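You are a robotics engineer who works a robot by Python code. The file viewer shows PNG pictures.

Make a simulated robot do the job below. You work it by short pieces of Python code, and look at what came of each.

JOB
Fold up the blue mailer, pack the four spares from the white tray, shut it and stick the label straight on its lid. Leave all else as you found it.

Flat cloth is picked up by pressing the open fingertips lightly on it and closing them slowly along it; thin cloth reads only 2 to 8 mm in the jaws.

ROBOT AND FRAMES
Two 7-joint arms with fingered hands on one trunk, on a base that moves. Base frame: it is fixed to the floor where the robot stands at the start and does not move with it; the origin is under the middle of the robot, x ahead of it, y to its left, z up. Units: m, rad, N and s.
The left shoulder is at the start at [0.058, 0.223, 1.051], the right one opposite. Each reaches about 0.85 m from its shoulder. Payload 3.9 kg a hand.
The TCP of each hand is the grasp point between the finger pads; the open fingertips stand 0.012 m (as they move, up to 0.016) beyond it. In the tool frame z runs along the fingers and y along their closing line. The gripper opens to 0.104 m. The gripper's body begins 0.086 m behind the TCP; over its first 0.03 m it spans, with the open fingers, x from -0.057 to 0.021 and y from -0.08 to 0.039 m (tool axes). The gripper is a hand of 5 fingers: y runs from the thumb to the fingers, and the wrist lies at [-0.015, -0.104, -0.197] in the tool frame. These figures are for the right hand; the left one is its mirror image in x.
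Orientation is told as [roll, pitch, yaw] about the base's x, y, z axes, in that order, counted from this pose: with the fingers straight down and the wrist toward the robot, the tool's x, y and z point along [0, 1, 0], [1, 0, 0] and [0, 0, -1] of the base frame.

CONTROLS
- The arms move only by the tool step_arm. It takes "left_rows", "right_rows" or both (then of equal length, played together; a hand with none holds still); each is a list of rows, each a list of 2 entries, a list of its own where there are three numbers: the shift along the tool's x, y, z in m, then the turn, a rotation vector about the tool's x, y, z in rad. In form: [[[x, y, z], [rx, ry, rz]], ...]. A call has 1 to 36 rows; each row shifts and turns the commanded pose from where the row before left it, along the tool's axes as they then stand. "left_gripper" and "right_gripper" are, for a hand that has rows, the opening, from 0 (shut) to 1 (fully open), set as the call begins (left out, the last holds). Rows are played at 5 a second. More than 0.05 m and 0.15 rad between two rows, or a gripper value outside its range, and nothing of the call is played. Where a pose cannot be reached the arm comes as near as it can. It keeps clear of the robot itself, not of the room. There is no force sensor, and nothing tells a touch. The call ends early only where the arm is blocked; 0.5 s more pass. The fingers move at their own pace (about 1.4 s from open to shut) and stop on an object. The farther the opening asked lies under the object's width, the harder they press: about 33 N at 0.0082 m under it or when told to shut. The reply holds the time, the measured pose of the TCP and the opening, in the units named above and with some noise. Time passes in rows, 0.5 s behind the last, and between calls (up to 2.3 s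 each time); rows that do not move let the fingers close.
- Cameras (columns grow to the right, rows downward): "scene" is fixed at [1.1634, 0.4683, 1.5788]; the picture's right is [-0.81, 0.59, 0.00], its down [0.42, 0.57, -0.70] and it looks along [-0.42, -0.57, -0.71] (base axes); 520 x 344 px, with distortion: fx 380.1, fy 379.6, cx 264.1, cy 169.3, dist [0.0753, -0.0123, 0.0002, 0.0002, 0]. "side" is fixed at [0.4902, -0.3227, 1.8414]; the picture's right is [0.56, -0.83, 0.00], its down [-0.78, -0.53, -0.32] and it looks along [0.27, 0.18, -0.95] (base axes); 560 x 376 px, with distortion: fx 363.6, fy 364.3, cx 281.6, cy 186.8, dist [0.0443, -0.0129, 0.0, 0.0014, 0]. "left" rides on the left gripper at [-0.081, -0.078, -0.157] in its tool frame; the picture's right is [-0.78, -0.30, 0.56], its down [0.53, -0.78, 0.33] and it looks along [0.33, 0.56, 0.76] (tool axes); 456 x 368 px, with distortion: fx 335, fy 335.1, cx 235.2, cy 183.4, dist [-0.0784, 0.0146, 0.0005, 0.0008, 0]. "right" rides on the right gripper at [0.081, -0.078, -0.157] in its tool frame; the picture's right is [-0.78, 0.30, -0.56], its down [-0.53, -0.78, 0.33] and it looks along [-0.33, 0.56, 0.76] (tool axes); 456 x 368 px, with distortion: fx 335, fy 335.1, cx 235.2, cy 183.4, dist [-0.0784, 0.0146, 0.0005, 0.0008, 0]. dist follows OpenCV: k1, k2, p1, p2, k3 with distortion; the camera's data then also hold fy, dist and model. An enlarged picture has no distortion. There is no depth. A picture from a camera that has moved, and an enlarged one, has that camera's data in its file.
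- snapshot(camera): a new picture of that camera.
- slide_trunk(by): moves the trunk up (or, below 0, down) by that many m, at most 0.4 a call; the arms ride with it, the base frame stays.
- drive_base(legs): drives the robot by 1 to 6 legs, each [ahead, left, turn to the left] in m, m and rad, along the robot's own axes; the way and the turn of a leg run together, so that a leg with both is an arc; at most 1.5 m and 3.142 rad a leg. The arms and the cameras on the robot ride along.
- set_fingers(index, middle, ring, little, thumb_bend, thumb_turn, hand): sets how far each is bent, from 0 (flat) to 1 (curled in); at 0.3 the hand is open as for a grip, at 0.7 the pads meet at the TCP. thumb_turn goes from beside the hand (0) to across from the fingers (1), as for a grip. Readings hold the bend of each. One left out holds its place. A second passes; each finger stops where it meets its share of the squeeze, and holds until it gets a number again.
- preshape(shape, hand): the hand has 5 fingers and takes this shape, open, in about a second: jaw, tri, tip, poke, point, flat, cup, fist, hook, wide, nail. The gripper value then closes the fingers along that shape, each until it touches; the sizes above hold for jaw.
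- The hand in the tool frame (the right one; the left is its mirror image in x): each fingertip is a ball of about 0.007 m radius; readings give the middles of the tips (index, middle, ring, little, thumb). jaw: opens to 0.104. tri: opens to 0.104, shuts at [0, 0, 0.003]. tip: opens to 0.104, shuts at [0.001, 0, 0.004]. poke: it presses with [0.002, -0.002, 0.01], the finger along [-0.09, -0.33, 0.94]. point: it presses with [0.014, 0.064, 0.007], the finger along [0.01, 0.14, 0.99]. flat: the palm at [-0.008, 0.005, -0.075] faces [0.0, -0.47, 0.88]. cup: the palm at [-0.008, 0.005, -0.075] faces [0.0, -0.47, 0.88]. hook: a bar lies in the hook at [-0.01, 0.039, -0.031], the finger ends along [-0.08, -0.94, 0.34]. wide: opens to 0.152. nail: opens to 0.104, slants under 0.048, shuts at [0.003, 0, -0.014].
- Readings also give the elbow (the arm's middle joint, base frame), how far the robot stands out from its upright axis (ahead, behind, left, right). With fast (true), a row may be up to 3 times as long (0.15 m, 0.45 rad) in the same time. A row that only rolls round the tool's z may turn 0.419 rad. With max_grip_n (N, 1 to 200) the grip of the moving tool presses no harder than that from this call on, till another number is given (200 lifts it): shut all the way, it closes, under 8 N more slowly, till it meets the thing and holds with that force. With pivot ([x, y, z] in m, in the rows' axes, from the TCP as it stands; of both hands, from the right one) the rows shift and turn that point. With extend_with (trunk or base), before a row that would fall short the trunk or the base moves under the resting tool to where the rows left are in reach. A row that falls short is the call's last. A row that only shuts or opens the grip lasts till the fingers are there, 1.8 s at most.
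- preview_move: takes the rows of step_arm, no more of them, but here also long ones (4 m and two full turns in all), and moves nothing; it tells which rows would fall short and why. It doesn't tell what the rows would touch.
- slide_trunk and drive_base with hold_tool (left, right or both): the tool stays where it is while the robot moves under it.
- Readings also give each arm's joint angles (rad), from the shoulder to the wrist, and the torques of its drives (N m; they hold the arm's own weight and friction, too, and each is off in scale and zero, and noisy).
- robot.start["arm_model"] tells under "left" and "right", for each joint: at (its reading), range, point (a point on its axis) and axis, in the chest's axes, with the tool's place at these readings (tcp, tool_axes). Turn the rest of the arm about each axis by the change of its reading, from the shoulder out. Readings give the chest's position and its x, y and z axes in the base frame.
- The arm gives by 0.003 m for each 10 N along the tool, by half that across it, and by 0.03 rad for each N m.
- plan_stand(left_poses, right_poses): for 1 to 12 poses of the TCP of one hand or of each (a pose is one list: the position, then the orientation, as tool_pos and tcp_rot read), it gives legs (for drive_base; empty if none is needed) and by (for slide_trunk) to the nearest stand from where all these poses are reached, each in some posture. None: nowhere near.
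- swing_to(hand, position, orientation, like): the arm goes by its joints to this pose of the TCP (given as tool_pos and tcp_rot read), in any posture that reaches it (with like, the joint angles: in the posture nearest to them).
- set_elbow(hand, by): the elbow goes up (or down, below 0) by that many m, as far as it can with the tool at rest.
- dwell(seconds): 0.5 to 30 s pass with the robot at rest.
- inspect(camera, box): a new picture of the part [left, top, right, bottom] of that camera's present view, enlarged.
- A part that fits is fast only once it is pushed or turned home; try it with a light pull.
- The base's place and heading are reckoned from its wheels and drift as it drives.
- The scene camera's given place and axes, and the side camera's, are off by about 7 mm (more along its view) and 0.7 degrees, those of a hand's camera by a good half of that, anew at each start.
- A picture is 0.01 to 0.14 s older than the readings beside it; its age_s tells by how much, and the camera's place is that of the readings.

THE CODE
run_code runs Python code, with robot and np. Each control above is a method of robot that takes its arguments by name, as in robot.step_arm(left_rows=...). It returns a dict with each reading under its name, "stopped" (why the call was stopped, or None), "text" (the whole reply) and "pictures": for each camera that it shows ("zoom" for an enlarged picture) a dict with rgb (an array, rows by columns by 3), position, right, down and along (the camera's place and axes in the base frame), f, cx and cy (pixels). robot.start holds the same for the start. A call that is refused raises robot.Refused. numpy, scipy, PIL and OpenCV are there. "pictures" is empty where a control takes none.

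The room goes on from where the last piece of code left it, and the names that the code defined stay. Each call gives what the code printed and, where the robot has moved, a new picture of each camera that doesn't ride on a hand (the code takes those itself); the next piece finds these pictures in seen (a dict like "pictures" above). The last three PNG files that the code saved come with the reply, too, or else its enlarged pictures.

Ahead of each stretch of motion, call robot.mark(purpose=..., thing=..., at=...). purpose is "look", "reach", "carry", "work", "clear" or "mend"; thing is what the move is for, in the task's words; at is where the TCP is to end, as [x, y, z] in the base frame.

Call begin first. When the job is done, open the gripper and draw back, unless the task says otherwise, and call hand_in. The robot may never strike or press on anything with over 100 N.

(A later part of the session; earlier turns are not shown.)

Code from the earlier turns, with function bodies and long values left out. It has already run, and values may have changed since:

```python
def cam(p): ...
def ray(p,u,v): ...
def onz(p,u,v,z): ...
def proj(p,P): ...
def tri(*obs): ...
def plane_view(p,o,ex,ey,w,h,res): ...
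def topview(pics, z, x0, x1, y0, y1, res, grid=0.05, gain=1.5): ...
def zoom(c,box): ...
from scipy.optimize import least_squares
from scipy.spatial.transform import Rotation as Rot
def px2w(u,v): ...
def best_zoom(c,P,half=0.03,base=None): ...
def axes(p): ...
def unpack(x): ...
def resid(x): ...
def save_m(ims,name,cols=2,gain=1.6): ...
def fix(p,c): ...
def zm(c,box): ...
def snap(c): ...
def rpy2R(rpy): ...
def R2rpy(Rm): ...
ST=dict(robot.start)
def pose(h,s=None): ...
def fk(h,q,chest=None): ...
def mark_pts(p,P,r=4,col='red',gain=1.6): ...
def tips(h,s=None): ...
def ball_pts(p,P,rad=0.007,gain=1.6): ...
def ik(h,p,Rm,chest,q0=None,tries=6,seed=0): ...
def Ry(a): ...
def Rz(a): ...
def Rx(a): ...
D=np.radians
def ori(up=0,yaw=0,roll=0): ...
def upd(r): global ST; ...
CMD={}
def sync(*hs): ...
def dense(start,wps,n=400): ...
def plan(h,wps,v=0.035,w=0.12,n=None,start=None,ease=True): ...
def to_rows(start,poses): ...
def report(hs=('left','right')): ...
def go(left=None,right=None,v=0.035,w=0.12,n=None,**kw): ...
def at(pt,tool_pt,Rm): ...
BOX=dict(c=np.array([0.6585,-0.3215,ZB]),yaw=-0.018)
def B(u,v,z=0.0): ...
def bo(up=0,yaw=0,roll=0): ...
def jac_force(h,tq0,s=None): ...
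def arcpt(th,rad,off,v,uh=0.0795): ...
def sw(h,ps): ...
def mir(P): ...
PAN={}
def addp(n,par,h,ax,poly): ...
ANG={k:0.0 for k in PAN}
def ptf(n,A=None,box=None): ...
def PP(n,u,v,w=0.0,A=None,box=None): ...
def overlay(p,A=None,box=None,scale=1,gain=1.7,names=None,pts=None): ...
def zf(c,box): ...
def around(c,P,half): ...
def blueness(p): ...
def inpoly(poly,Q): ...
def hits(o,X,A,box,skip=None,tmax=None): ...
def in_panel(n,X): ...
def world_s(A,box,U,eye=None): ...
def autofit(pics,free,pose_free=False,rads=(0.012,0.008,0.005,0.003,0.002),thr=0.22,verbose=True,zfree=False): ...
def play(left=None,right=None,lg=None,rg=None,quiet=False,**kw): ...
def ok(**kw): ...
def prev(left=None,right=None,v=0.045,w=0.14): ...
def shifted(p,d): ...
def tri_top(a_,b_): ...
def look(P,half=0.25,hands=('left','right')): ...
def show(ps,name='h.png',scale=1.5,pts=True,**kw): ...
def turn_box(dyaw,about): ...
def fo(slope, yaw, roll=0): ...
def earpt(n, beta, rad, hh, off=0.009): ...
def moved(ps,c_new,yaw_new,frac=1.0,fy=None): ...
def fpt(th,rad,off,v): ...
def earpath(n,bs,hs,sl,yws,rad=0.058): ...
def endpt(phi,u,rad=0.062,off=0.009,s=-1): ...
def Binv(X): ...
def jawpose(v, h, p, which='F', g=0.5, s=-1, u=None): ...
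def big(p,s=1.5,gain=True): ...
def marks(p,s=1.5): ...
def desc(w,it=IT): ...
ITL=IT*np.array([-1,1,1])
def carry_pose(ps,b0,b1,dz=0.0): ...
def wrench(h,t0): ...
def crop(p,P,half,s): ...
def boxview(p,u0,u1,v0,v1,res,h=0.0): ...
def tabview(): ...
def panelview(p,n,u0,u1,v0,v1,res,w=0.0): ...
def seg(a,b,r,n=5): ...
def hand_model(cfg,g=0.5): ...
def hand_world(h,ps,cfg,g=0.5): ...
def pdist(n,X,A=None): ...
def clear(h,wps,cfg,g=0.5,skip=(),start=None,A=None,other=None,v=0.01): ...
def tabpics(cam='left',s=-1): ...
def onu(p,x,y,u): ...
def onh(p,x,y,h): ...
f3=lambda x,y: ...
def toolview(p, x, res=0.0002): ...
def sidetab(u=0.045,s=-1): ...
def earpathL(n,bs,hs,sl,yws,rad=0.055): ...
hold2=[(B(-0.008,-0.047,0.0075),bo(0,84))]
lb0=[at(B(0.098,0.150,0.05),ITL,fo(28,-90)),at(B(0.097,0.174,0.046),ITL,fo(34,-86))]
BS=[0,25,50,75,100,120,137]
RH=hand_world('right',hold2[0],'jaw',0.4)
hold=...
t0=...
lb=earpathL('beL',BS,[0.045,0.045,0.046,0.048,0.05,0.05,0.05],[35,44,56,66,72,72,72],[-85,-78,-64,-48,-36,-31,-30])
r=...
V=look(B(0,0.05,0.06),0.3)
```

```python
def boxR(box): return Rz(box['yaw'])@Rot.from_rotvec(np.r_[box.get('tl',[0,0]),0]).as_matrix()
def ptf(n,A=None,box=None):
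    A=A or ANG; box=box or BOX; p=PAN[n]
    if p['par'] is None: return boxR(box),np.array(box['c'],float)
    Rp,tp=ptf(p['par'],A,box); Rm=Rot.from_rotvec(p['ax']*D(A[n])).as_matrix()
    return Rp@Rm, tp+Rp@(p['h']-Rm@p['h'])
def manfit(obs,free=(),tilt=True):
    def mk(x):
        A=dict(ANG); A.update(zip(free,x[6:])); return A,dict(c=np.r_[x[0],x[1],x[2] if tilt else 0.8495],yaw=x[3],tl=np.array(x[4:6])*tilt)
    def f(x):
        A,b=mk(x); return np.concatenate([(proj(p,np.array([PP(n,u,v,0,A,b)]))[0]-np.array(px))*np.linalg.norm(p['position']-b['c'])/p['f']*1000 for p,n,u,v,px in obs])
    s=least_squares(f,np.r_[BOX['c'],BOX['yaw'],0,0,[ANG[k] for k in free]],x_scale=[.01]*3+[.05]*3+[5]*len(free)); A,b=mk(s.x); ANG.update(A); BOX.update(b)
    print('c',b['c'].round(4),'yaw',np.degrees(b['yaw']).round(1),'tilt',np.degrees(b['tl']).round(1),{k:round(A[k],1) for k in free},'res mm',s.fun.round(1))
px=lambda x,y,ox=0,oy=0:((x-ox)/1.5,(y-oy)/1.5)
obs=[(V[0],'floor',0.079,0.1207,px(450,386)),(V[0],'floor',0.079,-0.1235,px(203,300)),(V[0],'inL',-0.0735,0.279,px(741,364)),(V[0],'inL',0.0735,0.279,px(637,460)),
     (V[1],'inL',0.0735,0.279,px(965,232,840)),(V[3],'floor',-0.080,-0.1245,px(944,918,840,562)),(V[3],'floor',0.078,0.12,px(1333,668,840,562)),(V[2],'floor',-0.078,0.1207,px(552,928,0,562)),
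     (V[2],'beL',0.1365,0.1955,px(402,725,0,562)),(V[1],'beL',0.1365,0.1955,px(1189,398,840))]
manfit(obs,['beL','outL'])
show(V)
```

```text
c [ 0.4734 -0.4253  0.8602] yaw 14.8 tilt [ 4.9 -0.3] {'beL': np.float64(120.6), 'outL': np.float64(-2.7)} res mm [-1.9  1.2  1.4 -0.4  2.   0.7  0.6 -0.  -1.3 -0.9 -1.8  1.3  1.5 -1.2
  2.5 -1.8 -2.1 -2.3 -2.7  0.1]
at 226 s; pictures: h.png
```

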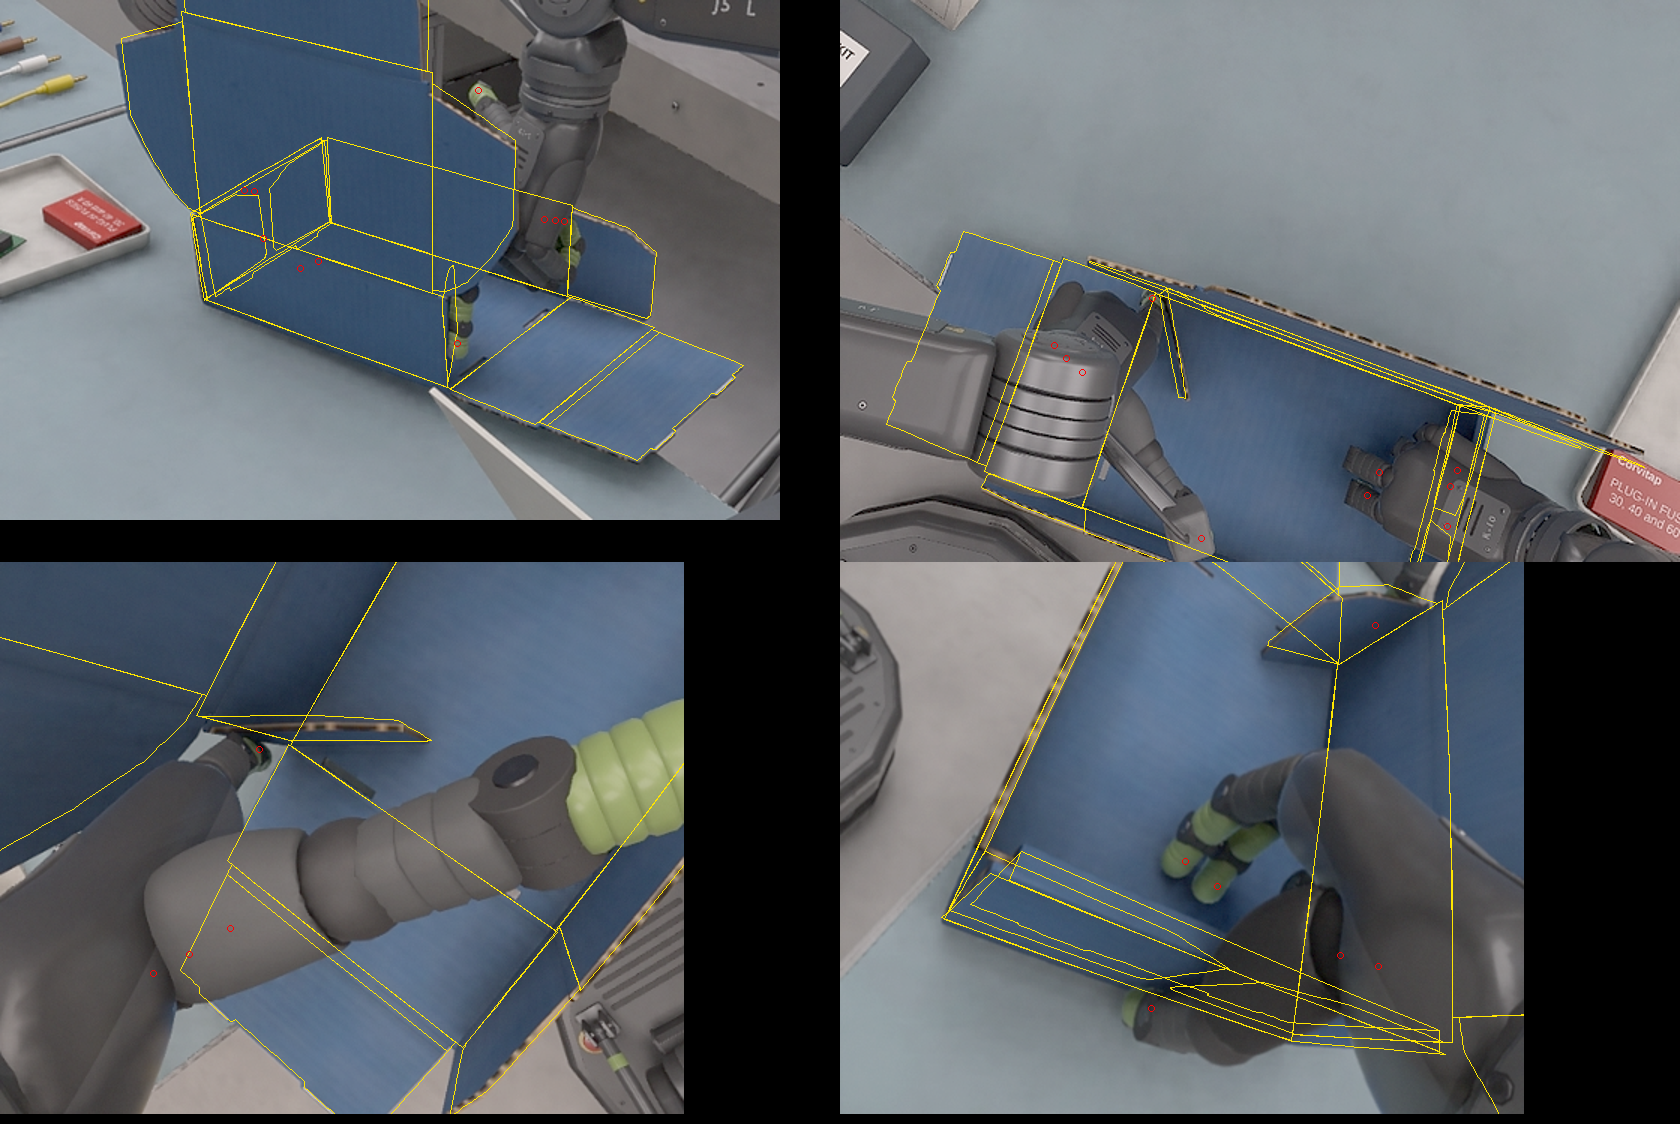

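```python
sync()
BOX['tl']=np.zeros(2); BOX['c']=np.r_[BOX['c'][:2],0.8495]; ANG['outL']=0
print(desc(pose('left'),ITL),Binv(pose('right')[0]))
lr=[at(B(0.062,0.150,0.058),ITL,fo(69,-18)),at(B(0.035,0.178,0.056),ITL,fo(66,-38))]
robot.mark(purpose="mend",thing="mailer caught on the right hand",at=list(map(float,lr[-1][0])))
ru=(CMD['right'][0]+[0,0,0.004],CMD['right'][1])
if ok(left=lr):
    r=go(left=lr,right=[ru],v=0.012,w=0.08)
    r=upd(robot.preshape(shape='jaw',hand='right')); print(r['stopped'])
V=look(B(0,0.03,0.05),0.22); ANG['beL']=72
autofit(V,['back','front','lid'],pose_free=True,rads=(0.015,0.012,0.008,0.005,0.003,0.002))
show(V); print(ST['right_bend'])
```

```text
(array([0.073, 0.104, 0.053]), 70, -12) [ 0.0008721  -0.10204766  0.0194    ]
preview(5): ['every row is in reach']
left tcp [ 0.3783 -0.1928  0.9271] err mm [ 2.7  1.5 -0.8] rot err [-0.013  0.009 -0.05 ] w 0.1745 q [ 1.65  0.68 -1.65  1.88  1.44 -1.34  0.78] elbow [0.25 0.1  1.17]
right tcp [ 0.5005 -0.5182  0.8708] err mm [ 0.1  5.5 -2.1] rot err [-0.011  0.005  0.003] w 0.0411 q [ 1.25  0.61 -1.15  1.03  1.85 -1.44 -1.39] elbow [ 0.23 -0.71  1.07]
None
fit {'back': (92.3, 8), 'front': (87.2, 0), 'lid': (13.0, 0)} box [ 0.4824 -0.4322  0.8495] 0.2552 n [24, 0, 7, 11] med mm 0.28
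[0.32, 0.31, 0.37, 0.39, 0.34, 0.98]
at 230 s; pictures: scene, side, h.png
```

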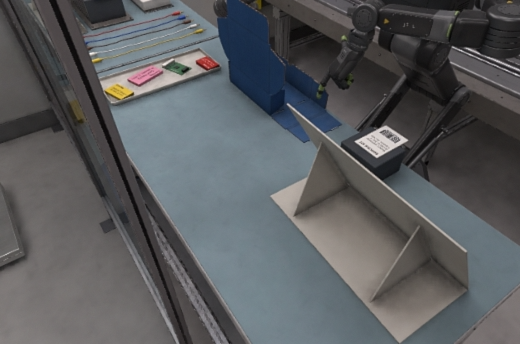

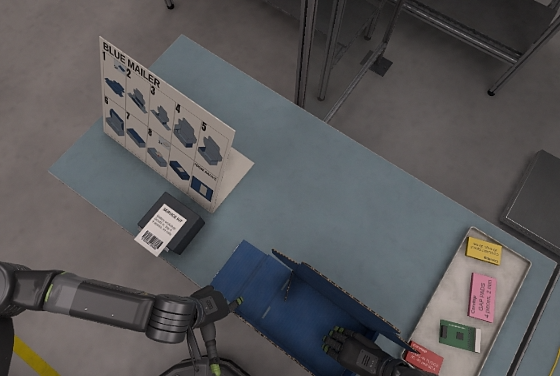

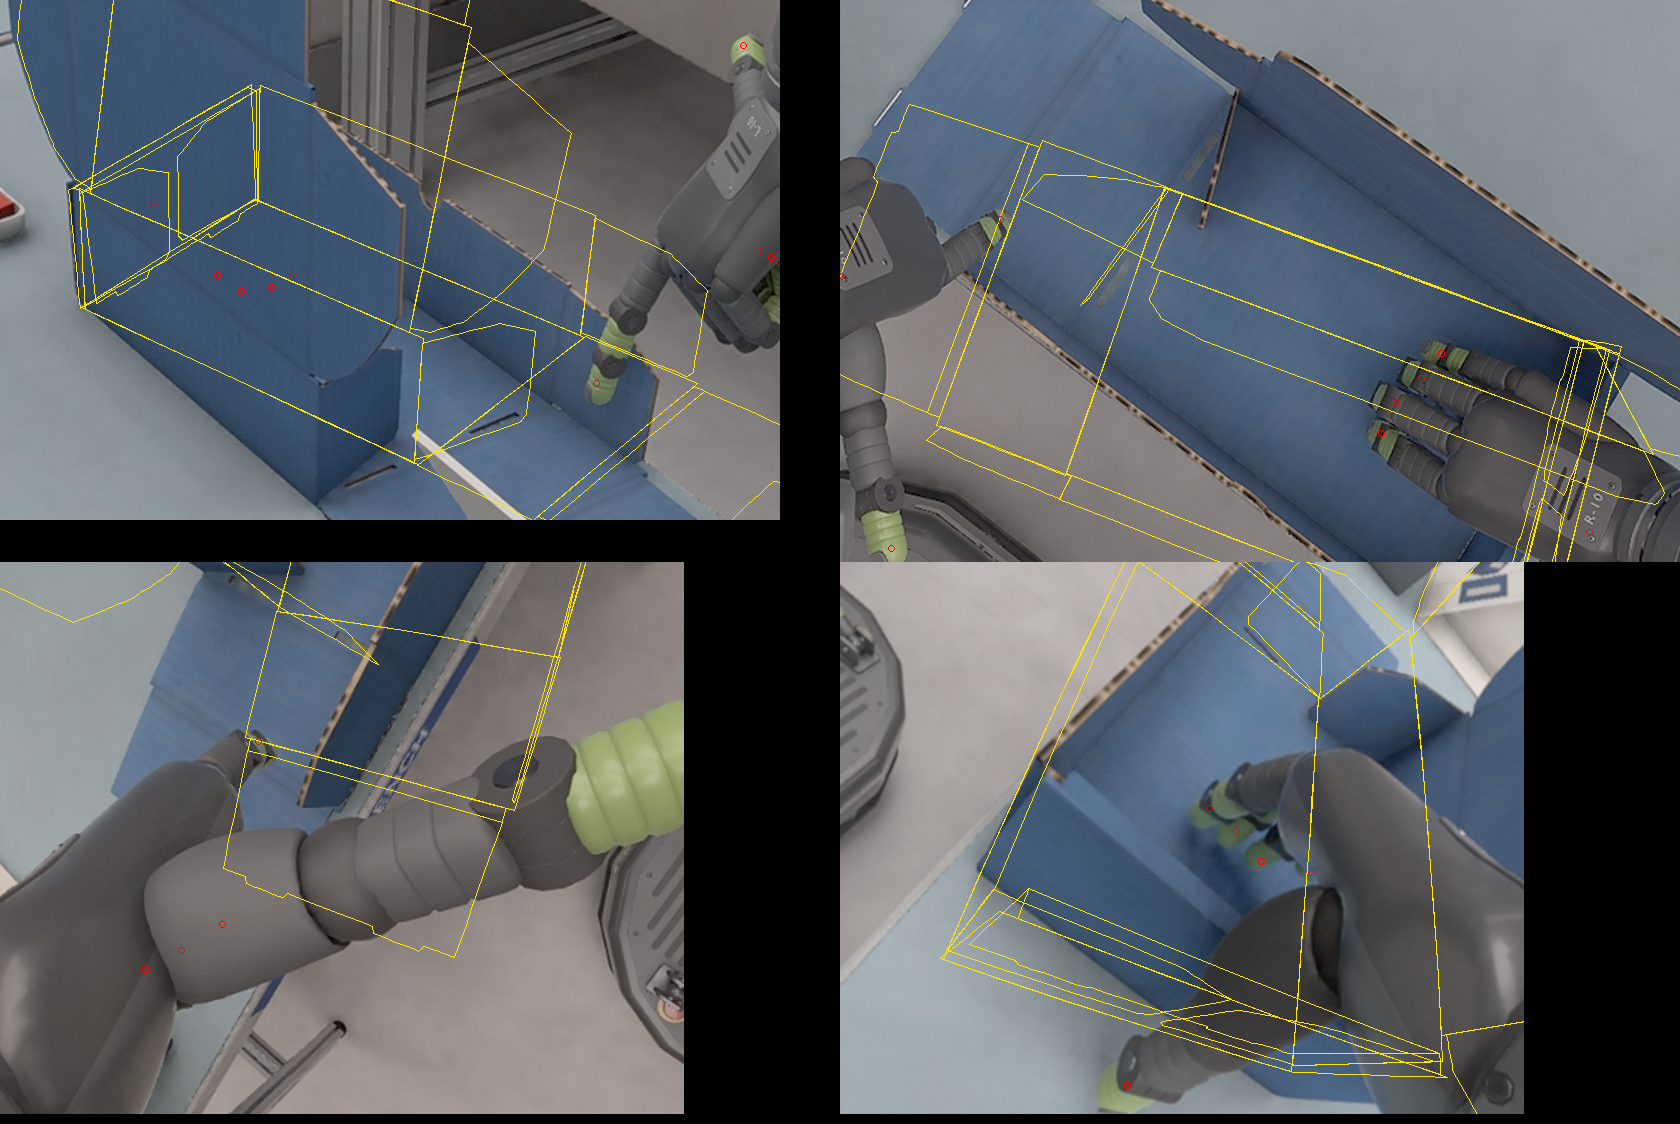

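```python
ANG.update(back=87,front=87,lid=5,beL=100)
obs=[(V[0],'floor',0.080,0.1207,px(318,501)),(V[0],'floor',0.080,-0.1235,px(82,305)),(V[1],'outL',0.080,0.2,px(1125,17,840)),(V[3],'floor',-0.080,-0.1245,px(977,866,840,562)),(V[2],'outL',0.08,0.2,px(150,686,0,562)),(V[1],'beL',0.1365,0.1955,px(1203,228,840))]
manfit(obs,['beL'],tilt=False)
autofit(V,['back','front','lid','beL','feL','outR','dL'],pose_free=True,rads=(0.005,0.003,0.002))
show(V); print(desc(pose('left'),ITL),Binv(pose('right')[0]),[Binv(t).round(3) for t in tips('right')],np.degrees(BOX['yaw']),B(-0.08,0.186))
```

```text
c [ 0.5083 -0.4158  0.8495] yaw -1.1 tilt [0. 0.] {'beL': np.float64(111.3)} res mm [ 1.2  1.6 -1.8 -3.8 -2.7  1.1 -0.4 -0.6  1.6 -1.8  0.9 -3.5]
fit {'back': (90.9, 39), 'front': (85.4, 15), 'lid': (-0.2, 0), 'beL': (113.2, 7), 'feL': (0.3, 16), 'outR': (90.7, 39), 'dL': (4.6, 24)} box [ 0.5095 -0.4178  0.8495] -0.0269 n [115, 57, 50, 78] med mm 0.56
(array([-0.052,  0.169,  0.055]), 66, -27) [-0.00625715 -0.10038863  0.0211    ] [array([-0.021, -0.044,  0.019]), array([-0.004, -0.042,  0.018]), array([ 0.014, -0.046,  0.019]), array([ 0.031, -0.046,  0.036]), array([ 0.003, -0.159,  0.018])] -1.5393359307780772 [ 0.43447709 -0.22973375  0.8495    ]
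at 230 s; pictures: h.png
```

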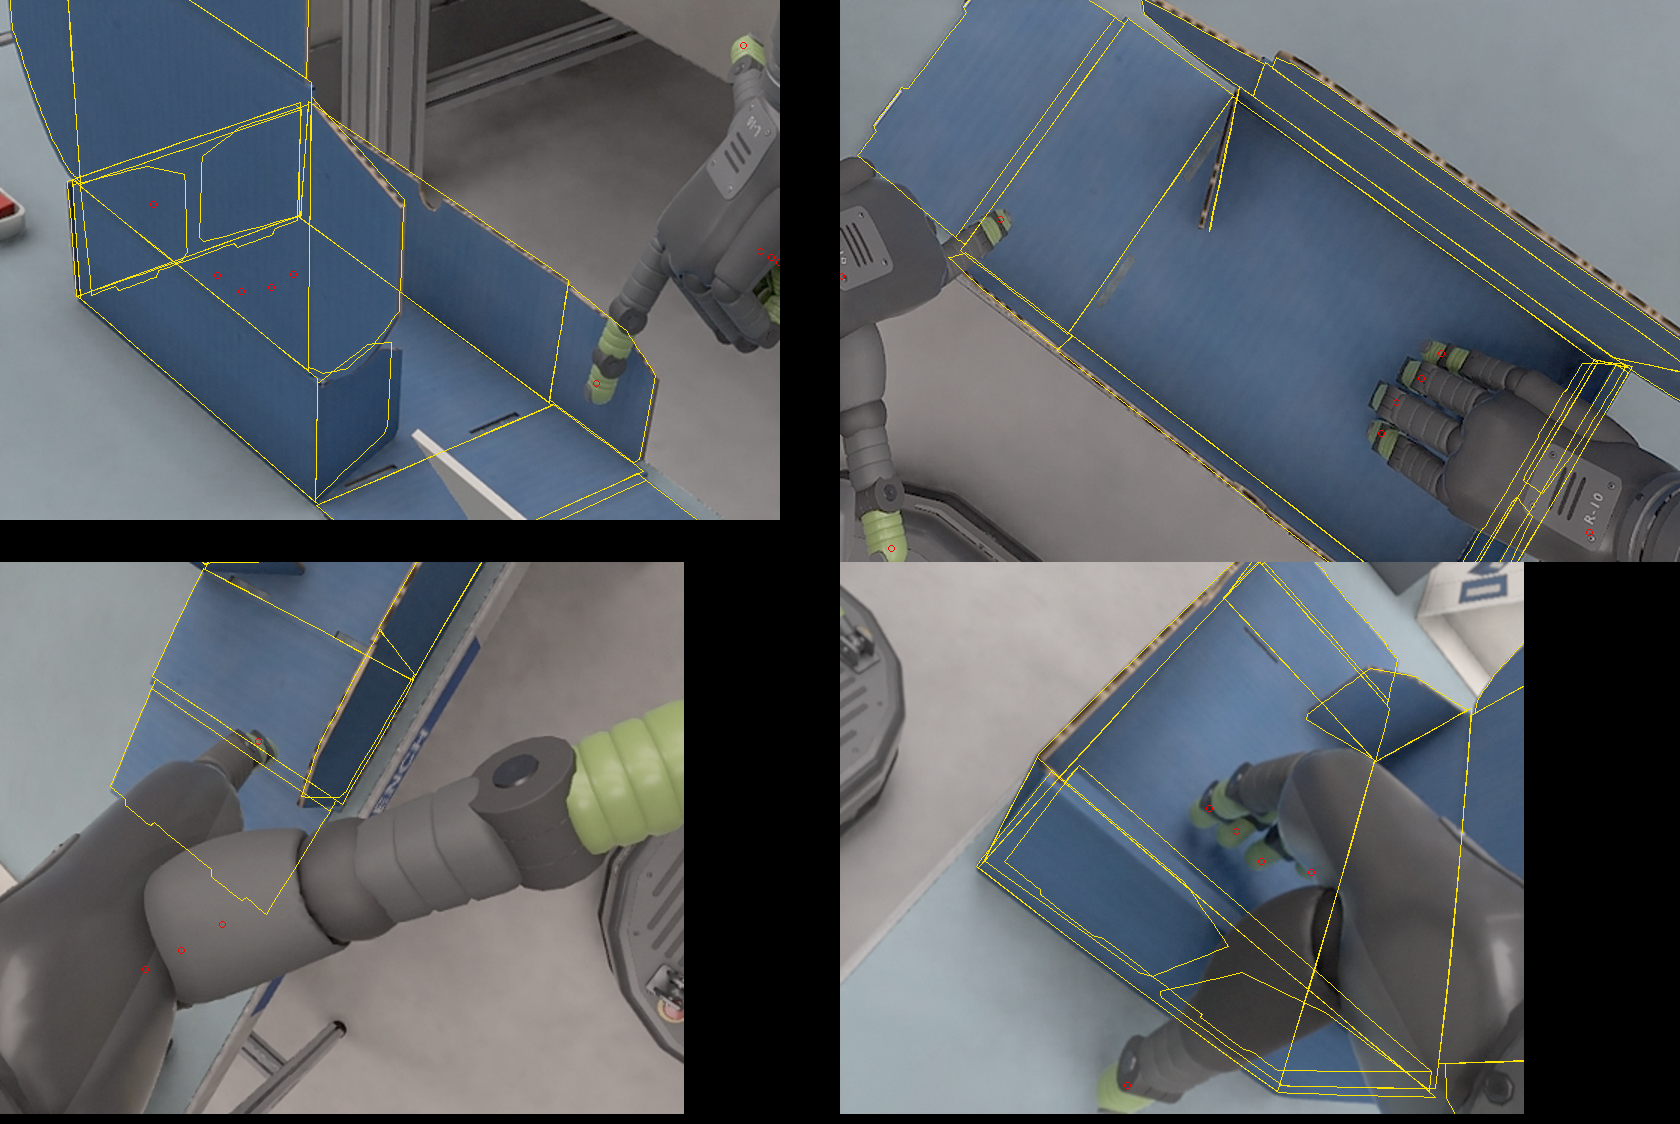

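```python
ANG.update(lid=3,beL=110,back=88)
pl=[at(B(-0.062,0.158,0.044),ITL,fo(62,-50)),at(B(-0.10,0.152,0.044),ITL,fo(58,-65)),at(B(-0.128,0.146,0.044),ITL,fo(56,-72))]
print(clear('left',pl[:1],'index'))
robot.mark(purpose="carry",thing="half-folded mailer",at=list(map(float,pl[-1][0])))
if ok(left=pl): r=go(left=pl,v=0.014,w=0.1)
turn_box(10,B(0,-0.09))
V=look(B(0,0.03,0.05),0.22); ANG['feL']=-6
autofit(V,['back','front','feL'],pose_free=True,rads=(0.02,0.015,0.012,0.008,0.005,0.003,0.002))
show(V); print(desc(pose('left'),ITL),Binv(pose('right')[0]),np.degrees(BOX['yaw']),B(-0.08,0.186))
```

```text
{'feL': ('0.0039', 'index', '8')}
preview(8): ['every row is in reach']
left tcp [ 0.3712 -0.1673  0.8981] err mm [ 2.9  0.7 -0.3] rot err [-0.01   0.009 -0.05 ] w 0.1746 q [ 1.52  0.84 -1.59  1.9   1.59 -1.12 -0.28] elbow [0.21 0.14 1.14]
fit {'back': (89.7, 46), 'front': (86.7, 24), 'feL': (-7.2, 38)} box [ 0.4942 -0.4109  0.8495] 0.1224 n [140, 58, 65, 74] med mm 0.62
(array([-0.093,  0.155,  0.045]), 56, -84) [-0.00676281 -0.10697949  0.021     ] 7.014957488239215 [ 0.39212991 -0.23605801  0.8495    ]
at 233 s; pictures: scene, side, h.png
```

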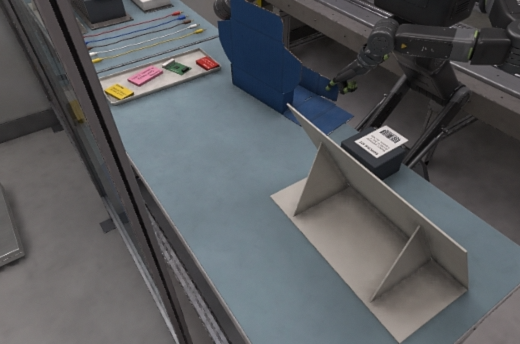

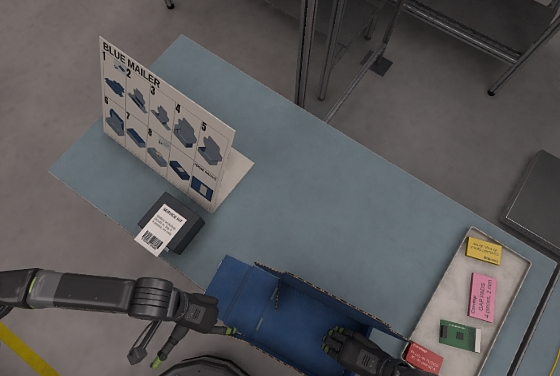

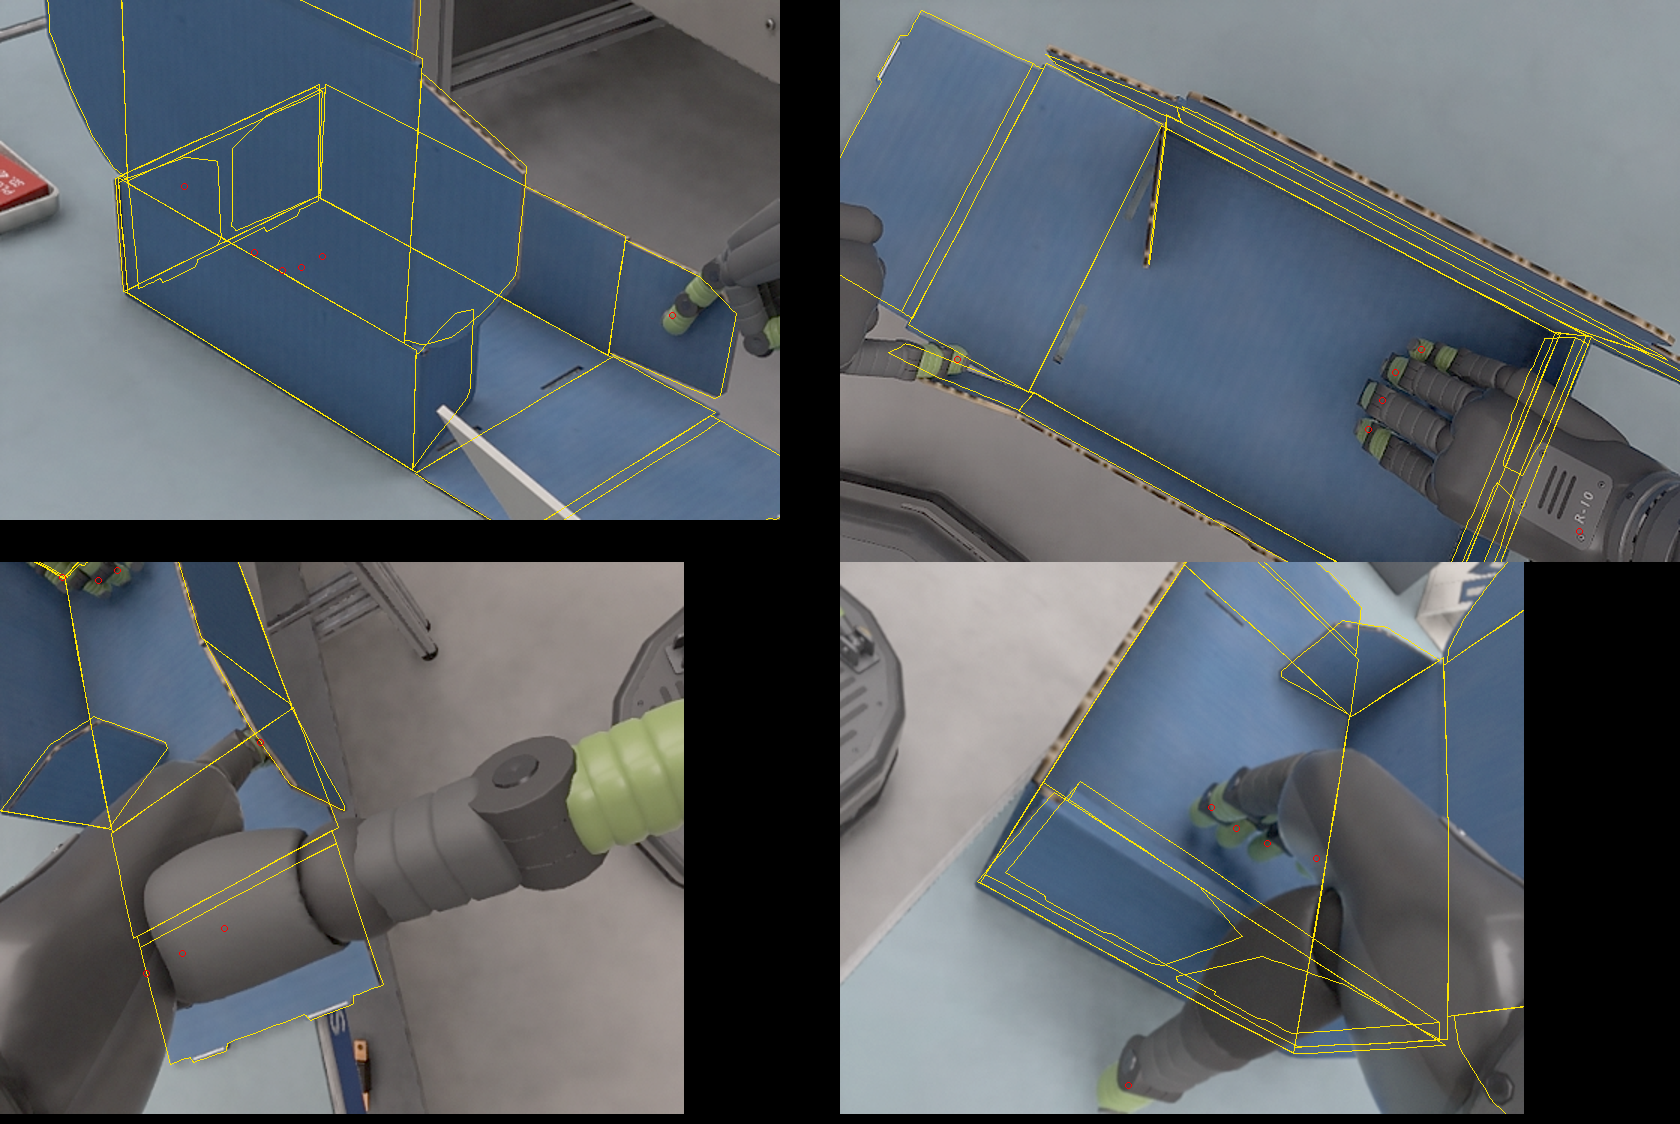

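```python
sync(); print(ST['left_fingertips'][0],ST['left_bend'])
ITL_old=ITL.copy(); tp=np.array(ST['left_fingertips'][0]); ITL=np.array([tp[0],0.099,-0.0215]); print(ITL)
t0=np.array(ST['right_joint torques'])
h1=jawpose(-0.049,0.013,-8,'F',g=1,u=-0.007); h2=jawpose(-0.049,-0.003,-8,'F',g=1,u=-0.007)
ANG['feL']=-3
lf0=[at(B(-0.074,0.175,0.052),ITL,fo(55,-86)),at(B(-0.078,0.215,0.062),ITL,fo(53,-90)),at(B(-0.104,0.212,0.056),ITL,fo(51,-94)),at(B(-0.103,0.178,0.047),ITL,fo(50,-96))]
print(clear('left',lf0,'index'),clear('right',[h1],'jaw',1.0))
robot.mark(purpose="reach",thing="left front ear of the mailer",at=list(map(float,lf0[-1][0])))
if ok(left=lf0,right=[h1,h2]):
    Ls=plan('left',lf0,0.02,0.1); r=play(left=Ls,right=plan('right',[h1,h2],0.008,0.06,len(Ls)))
print(wrench('right',t0).round(1),ST['right_fingertips'])
V=look(B(0,0.03,0.05),0.22)
autofit(V,['back','front','feL'],pose_free=True,rads=(0.008,0.005,0.003,0.002))
show(V); print(desc(pose('left'),ITL),Binv(pose('right')[0]),np.degrees(BOX['yaw']),B(-0.08,0.186))
```

```text
[0.0026, 0.093, -0.0218] [0.04, 1.0, 1.0, 1.0, 0.0, 0.03]
[ 0.0026  0.099  -0.0215]
{'feL': ('-0.0048', 'tip', '3')} {'floor': ('0.005', 'fing', '2'), 'bench': ('0.008', 'fing', '2')}
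preview(5): ['every row is in reach']
left tcp [ 0.3661 -0.1442  0.8894] err mm [ 0.2  1.5 -1.4] rot err [-0.004 -0.003  0.004] w 0.1745 q [ 1.43  0.93 -1.54  1.87  1.73 -1.09 -0.68] elbow [0.19 0.16 1.13]
right tcp [ 0.5001 -0.5167  0.8712] err mm [-0.2  0.8 10.5] rot err [ 0.034 -0.009  0.001] w 0.1011 q [ 1.27  0.59 -1.2   1.08  1.75 -1.43 -1.32] elbow [ 0.24 -0.7   1.08]
[  3.2   1.8 -21.5] [[0.0056, 0.0594, 0.0029], [-0.0107, 0.0588, 0.0038], [-0.0264, 0.0591, -0.0004], [-0.043, 0.0541, -0.0174], [-0.0004, -0.0597, 0.0022]]
fit {'back': (89.7, 43), 'front': (87.5, 39), 'feL': (-2.9, 36)} box [ 0.4939 -0.4106  0.8495] 0.1247 n [140, 72, 58, 80] med mm 0.74
(array([-0.102,  0.179,  0.046]), 50, -96) [-0.00701004 -0.10606052  0.0217    ] 7.1425532364776965 [ 0.3913621  -0.23598137  0.8495    ]
at 236 s; pictures: scene, side, h.png
```

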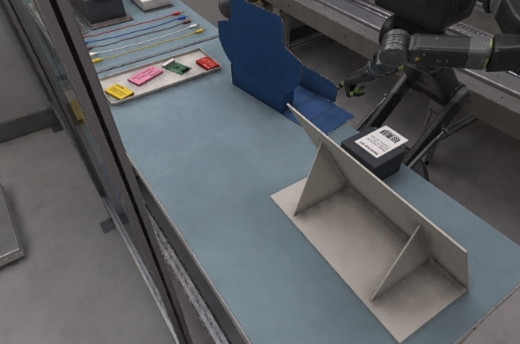

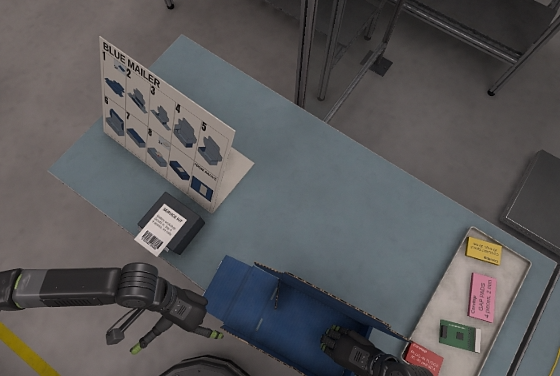

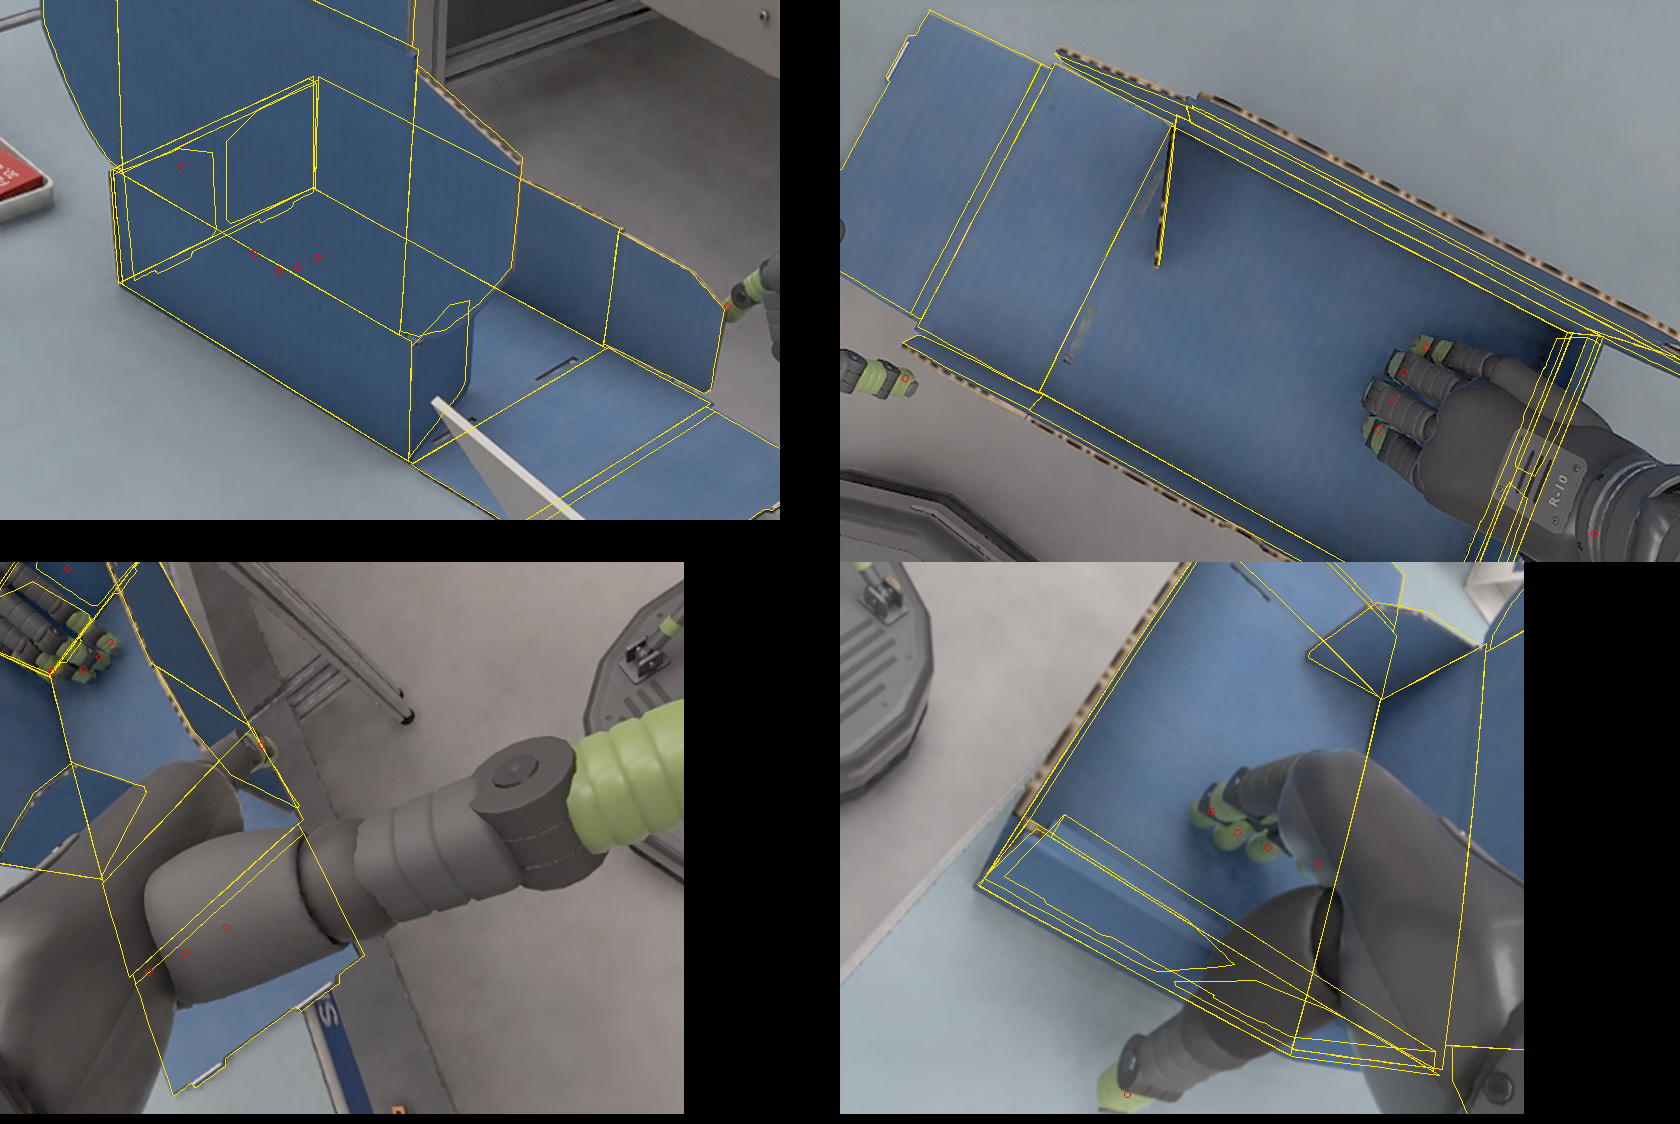

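```python
BS=[0,22,45,68,92,115,136]
lf=earpathL('feL',BS,[0.046,0.044,0.043,0.043,0.043,0.043,0.043],[52,58,65,70,73,75,75],[-96,-96,-96,-95,-92,-90,-90],rad=0.056)
RH=hand_world('right',pose('right'),'jaw',1.0)
print([desc(w,ITL) for w in lf]); c_=clear('left',lf,'index',skip=('feL',),other=RH); print(c_)
if ok(left=lf) and all(float(x[0])>0.004 for x in c_.values()):
    robot.mark(purpose="work",thing="left front ear of the mailer",at=list(map(float,lf[-1][0])))
    r=go(left=lf,v=0.02,w=0.09)
    V=look(B(0,0.08,0.04),0.16); ANG['feL']=132
    autofit(V,['back','front','feL'],pose_free=True,rads=(0.012,0.008,0.005,0.003,0.002))
show(V); print(ST['left_fingertips'][0])
```

```text
[(array([-0.09 ,  0.177,  0.046]), 52, -96), (array([-0.068,  0.176,  0.045]), 58, -96), (array([-0.048,  0.167,  0.044]), 65, -96), (array([-0.032,  0.15 ,  0.045]), 70, -95), (array([-0.025,  0.128,  0.045]), 73, -92), (array([-0.026,  0.105,  0.045]), 75, -90), (array([-0.036,  0.087,  0.045]), 75, -90)]
{}
preview(6): ['every row is in reach']
left tcp [ 0.433  -0.2348  0.9324] err mm [-0.6  1.2  0.5] rot err [ 0.001 -0.002  0.002] w 0.1746 q [ 1.65  0.34 -1.66  1.43  1.63 -1.45 -0.35] elbow [0.3  0.   1.17]
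fit {'back': (89.3, 30), 'front': (86.8, 20), 'feL': (125.2, 16)} box [ 0.4933 -0.4108  0.8495] 0.1262 n [75, 38, 21, 63] med mm 0.3
[0.0028, 0.0907, -0.0205]
at 238 s; pictures: scene, side, h.png
```

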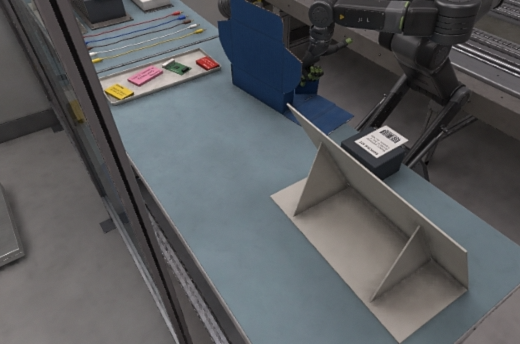

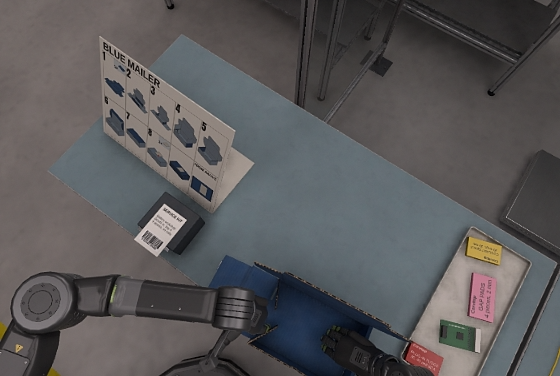

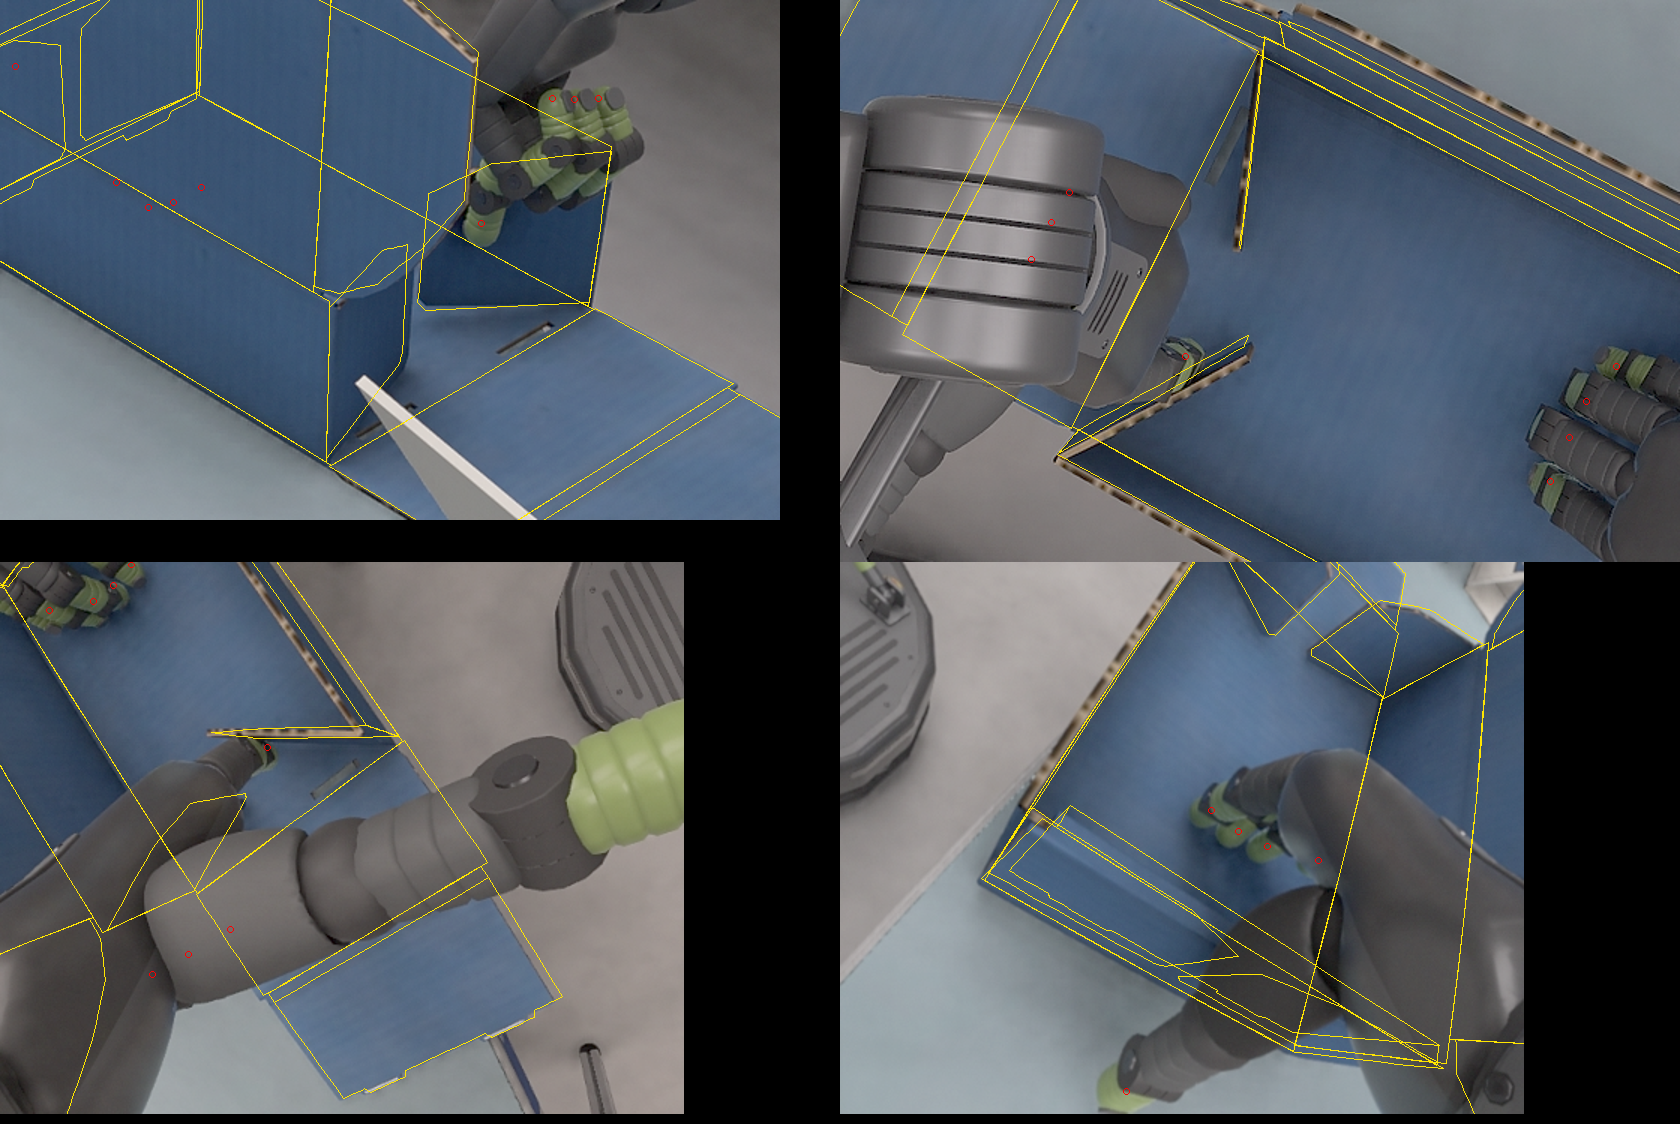

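```python
lf2=earpathL('feL',[146],[0.043],[75],[-90],rad=0.056)
lf3=earpathL('feL',[120,100],[0.045,0.05],[76,77],[-86,-78],rad=0.056)
def earin(n,beta,rad,hh): return earpt(n,beta,rad,hh,off=-0.010)
hop=[at(B(-0.018,0.125,0.088),ITL,fo(79,-62)),at(B(0.012,0.082,0.086),ITL,fo(81,-42)),at(B(0.026,0.080,0.050),ITL,fo(82,-36))]
pb=[at(earin('beL',b,0.055,0.047),ITL,fo(s_,hd)) for b,s_,hd in[(105,82,-36),(85,81,-36),(64,78,-38)]]
A=dict(ANG); A['feL']=88
print(clear('left',hop,'index',start=lf3[-1],A=A,other=RH),clear('left',pb,'index',start=hop[-1],A=A,skip=('beL',),other=RH),[desc(w,ITL) for w in pb])
if ok(left=lf2+lf3+hop+pb):
    robot.mark(purpose="work",thing="left front ear of the mailer",at=list(map(float,lf2[-1][0])))
    r=go(left=lf2,v=0.01)
    V=look(B(0,0.08,0.04),0.16); ANG['feL']=135
    autofit(V,['feL'],pose_free=False,rads=(0.006,0.004,0.003,0.002))
    robot.mark(purpose="reach",thing="left back ear of the mailer",at=list(map(float,hop[-1][0])))
    r=go(left=lf3+hop,v=0.022,w=0.11)
    V=look(B(0,0.09,0.04),0.16); ANG['feL']=88
    autofit(V,['feL','beL','front','back'],pose_free=True,rads=(0.008,0.006,0.004,0.003,0.002))
show(V)
```

```text
{'feL': ('-0.005', 'tip', '0')} {} [(array([0.029, 0.097, 0.048]), 82, -36), (array([0.024, 0.116, 0.048]), 81, -36), (array([0.026, 0.136, 0.048]), 78, -38)]
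preview(11): ['every row is in reach']
left tcp [ 0.4265 -0.244   0.933 ] err mm [-0.1  0.5  0.9] rot err [ 0.003 -0.001  0.004] w 0.1748 q [ 1.65  0.33 -1.66  1.44  1.63 -1.45 -0.32] elbow [ 0.3  -0.    1.18]
fit {'feL': (142.6, 20)} box [ 0.4933 -0.4108  0.8495] 0.1262 n [71, 38, 19, 70] med mm 0.38
left tcp [ 0.4312 -0.287   0.9477] err mm [ 1.3  0.7 -0.5] rot err [-0.002 -0.003  0.001] w 0.1749 q [ 1.69  0.18 -1.7   1.18  1.71 -1.55  0.51] elbow [ 0.3  -0.05  1.19]
fit {'feL': (90.8, 23), 'beL': (109.3, 13), 'front': (88.0, 29), 'back': (89.2, 31)} box [ 0.4928 -0.4109  0.8495] 0.1256 n [87, 37, 32, 69] med mm 0.51
at 242 s; pictures: scene, side, h.png
```

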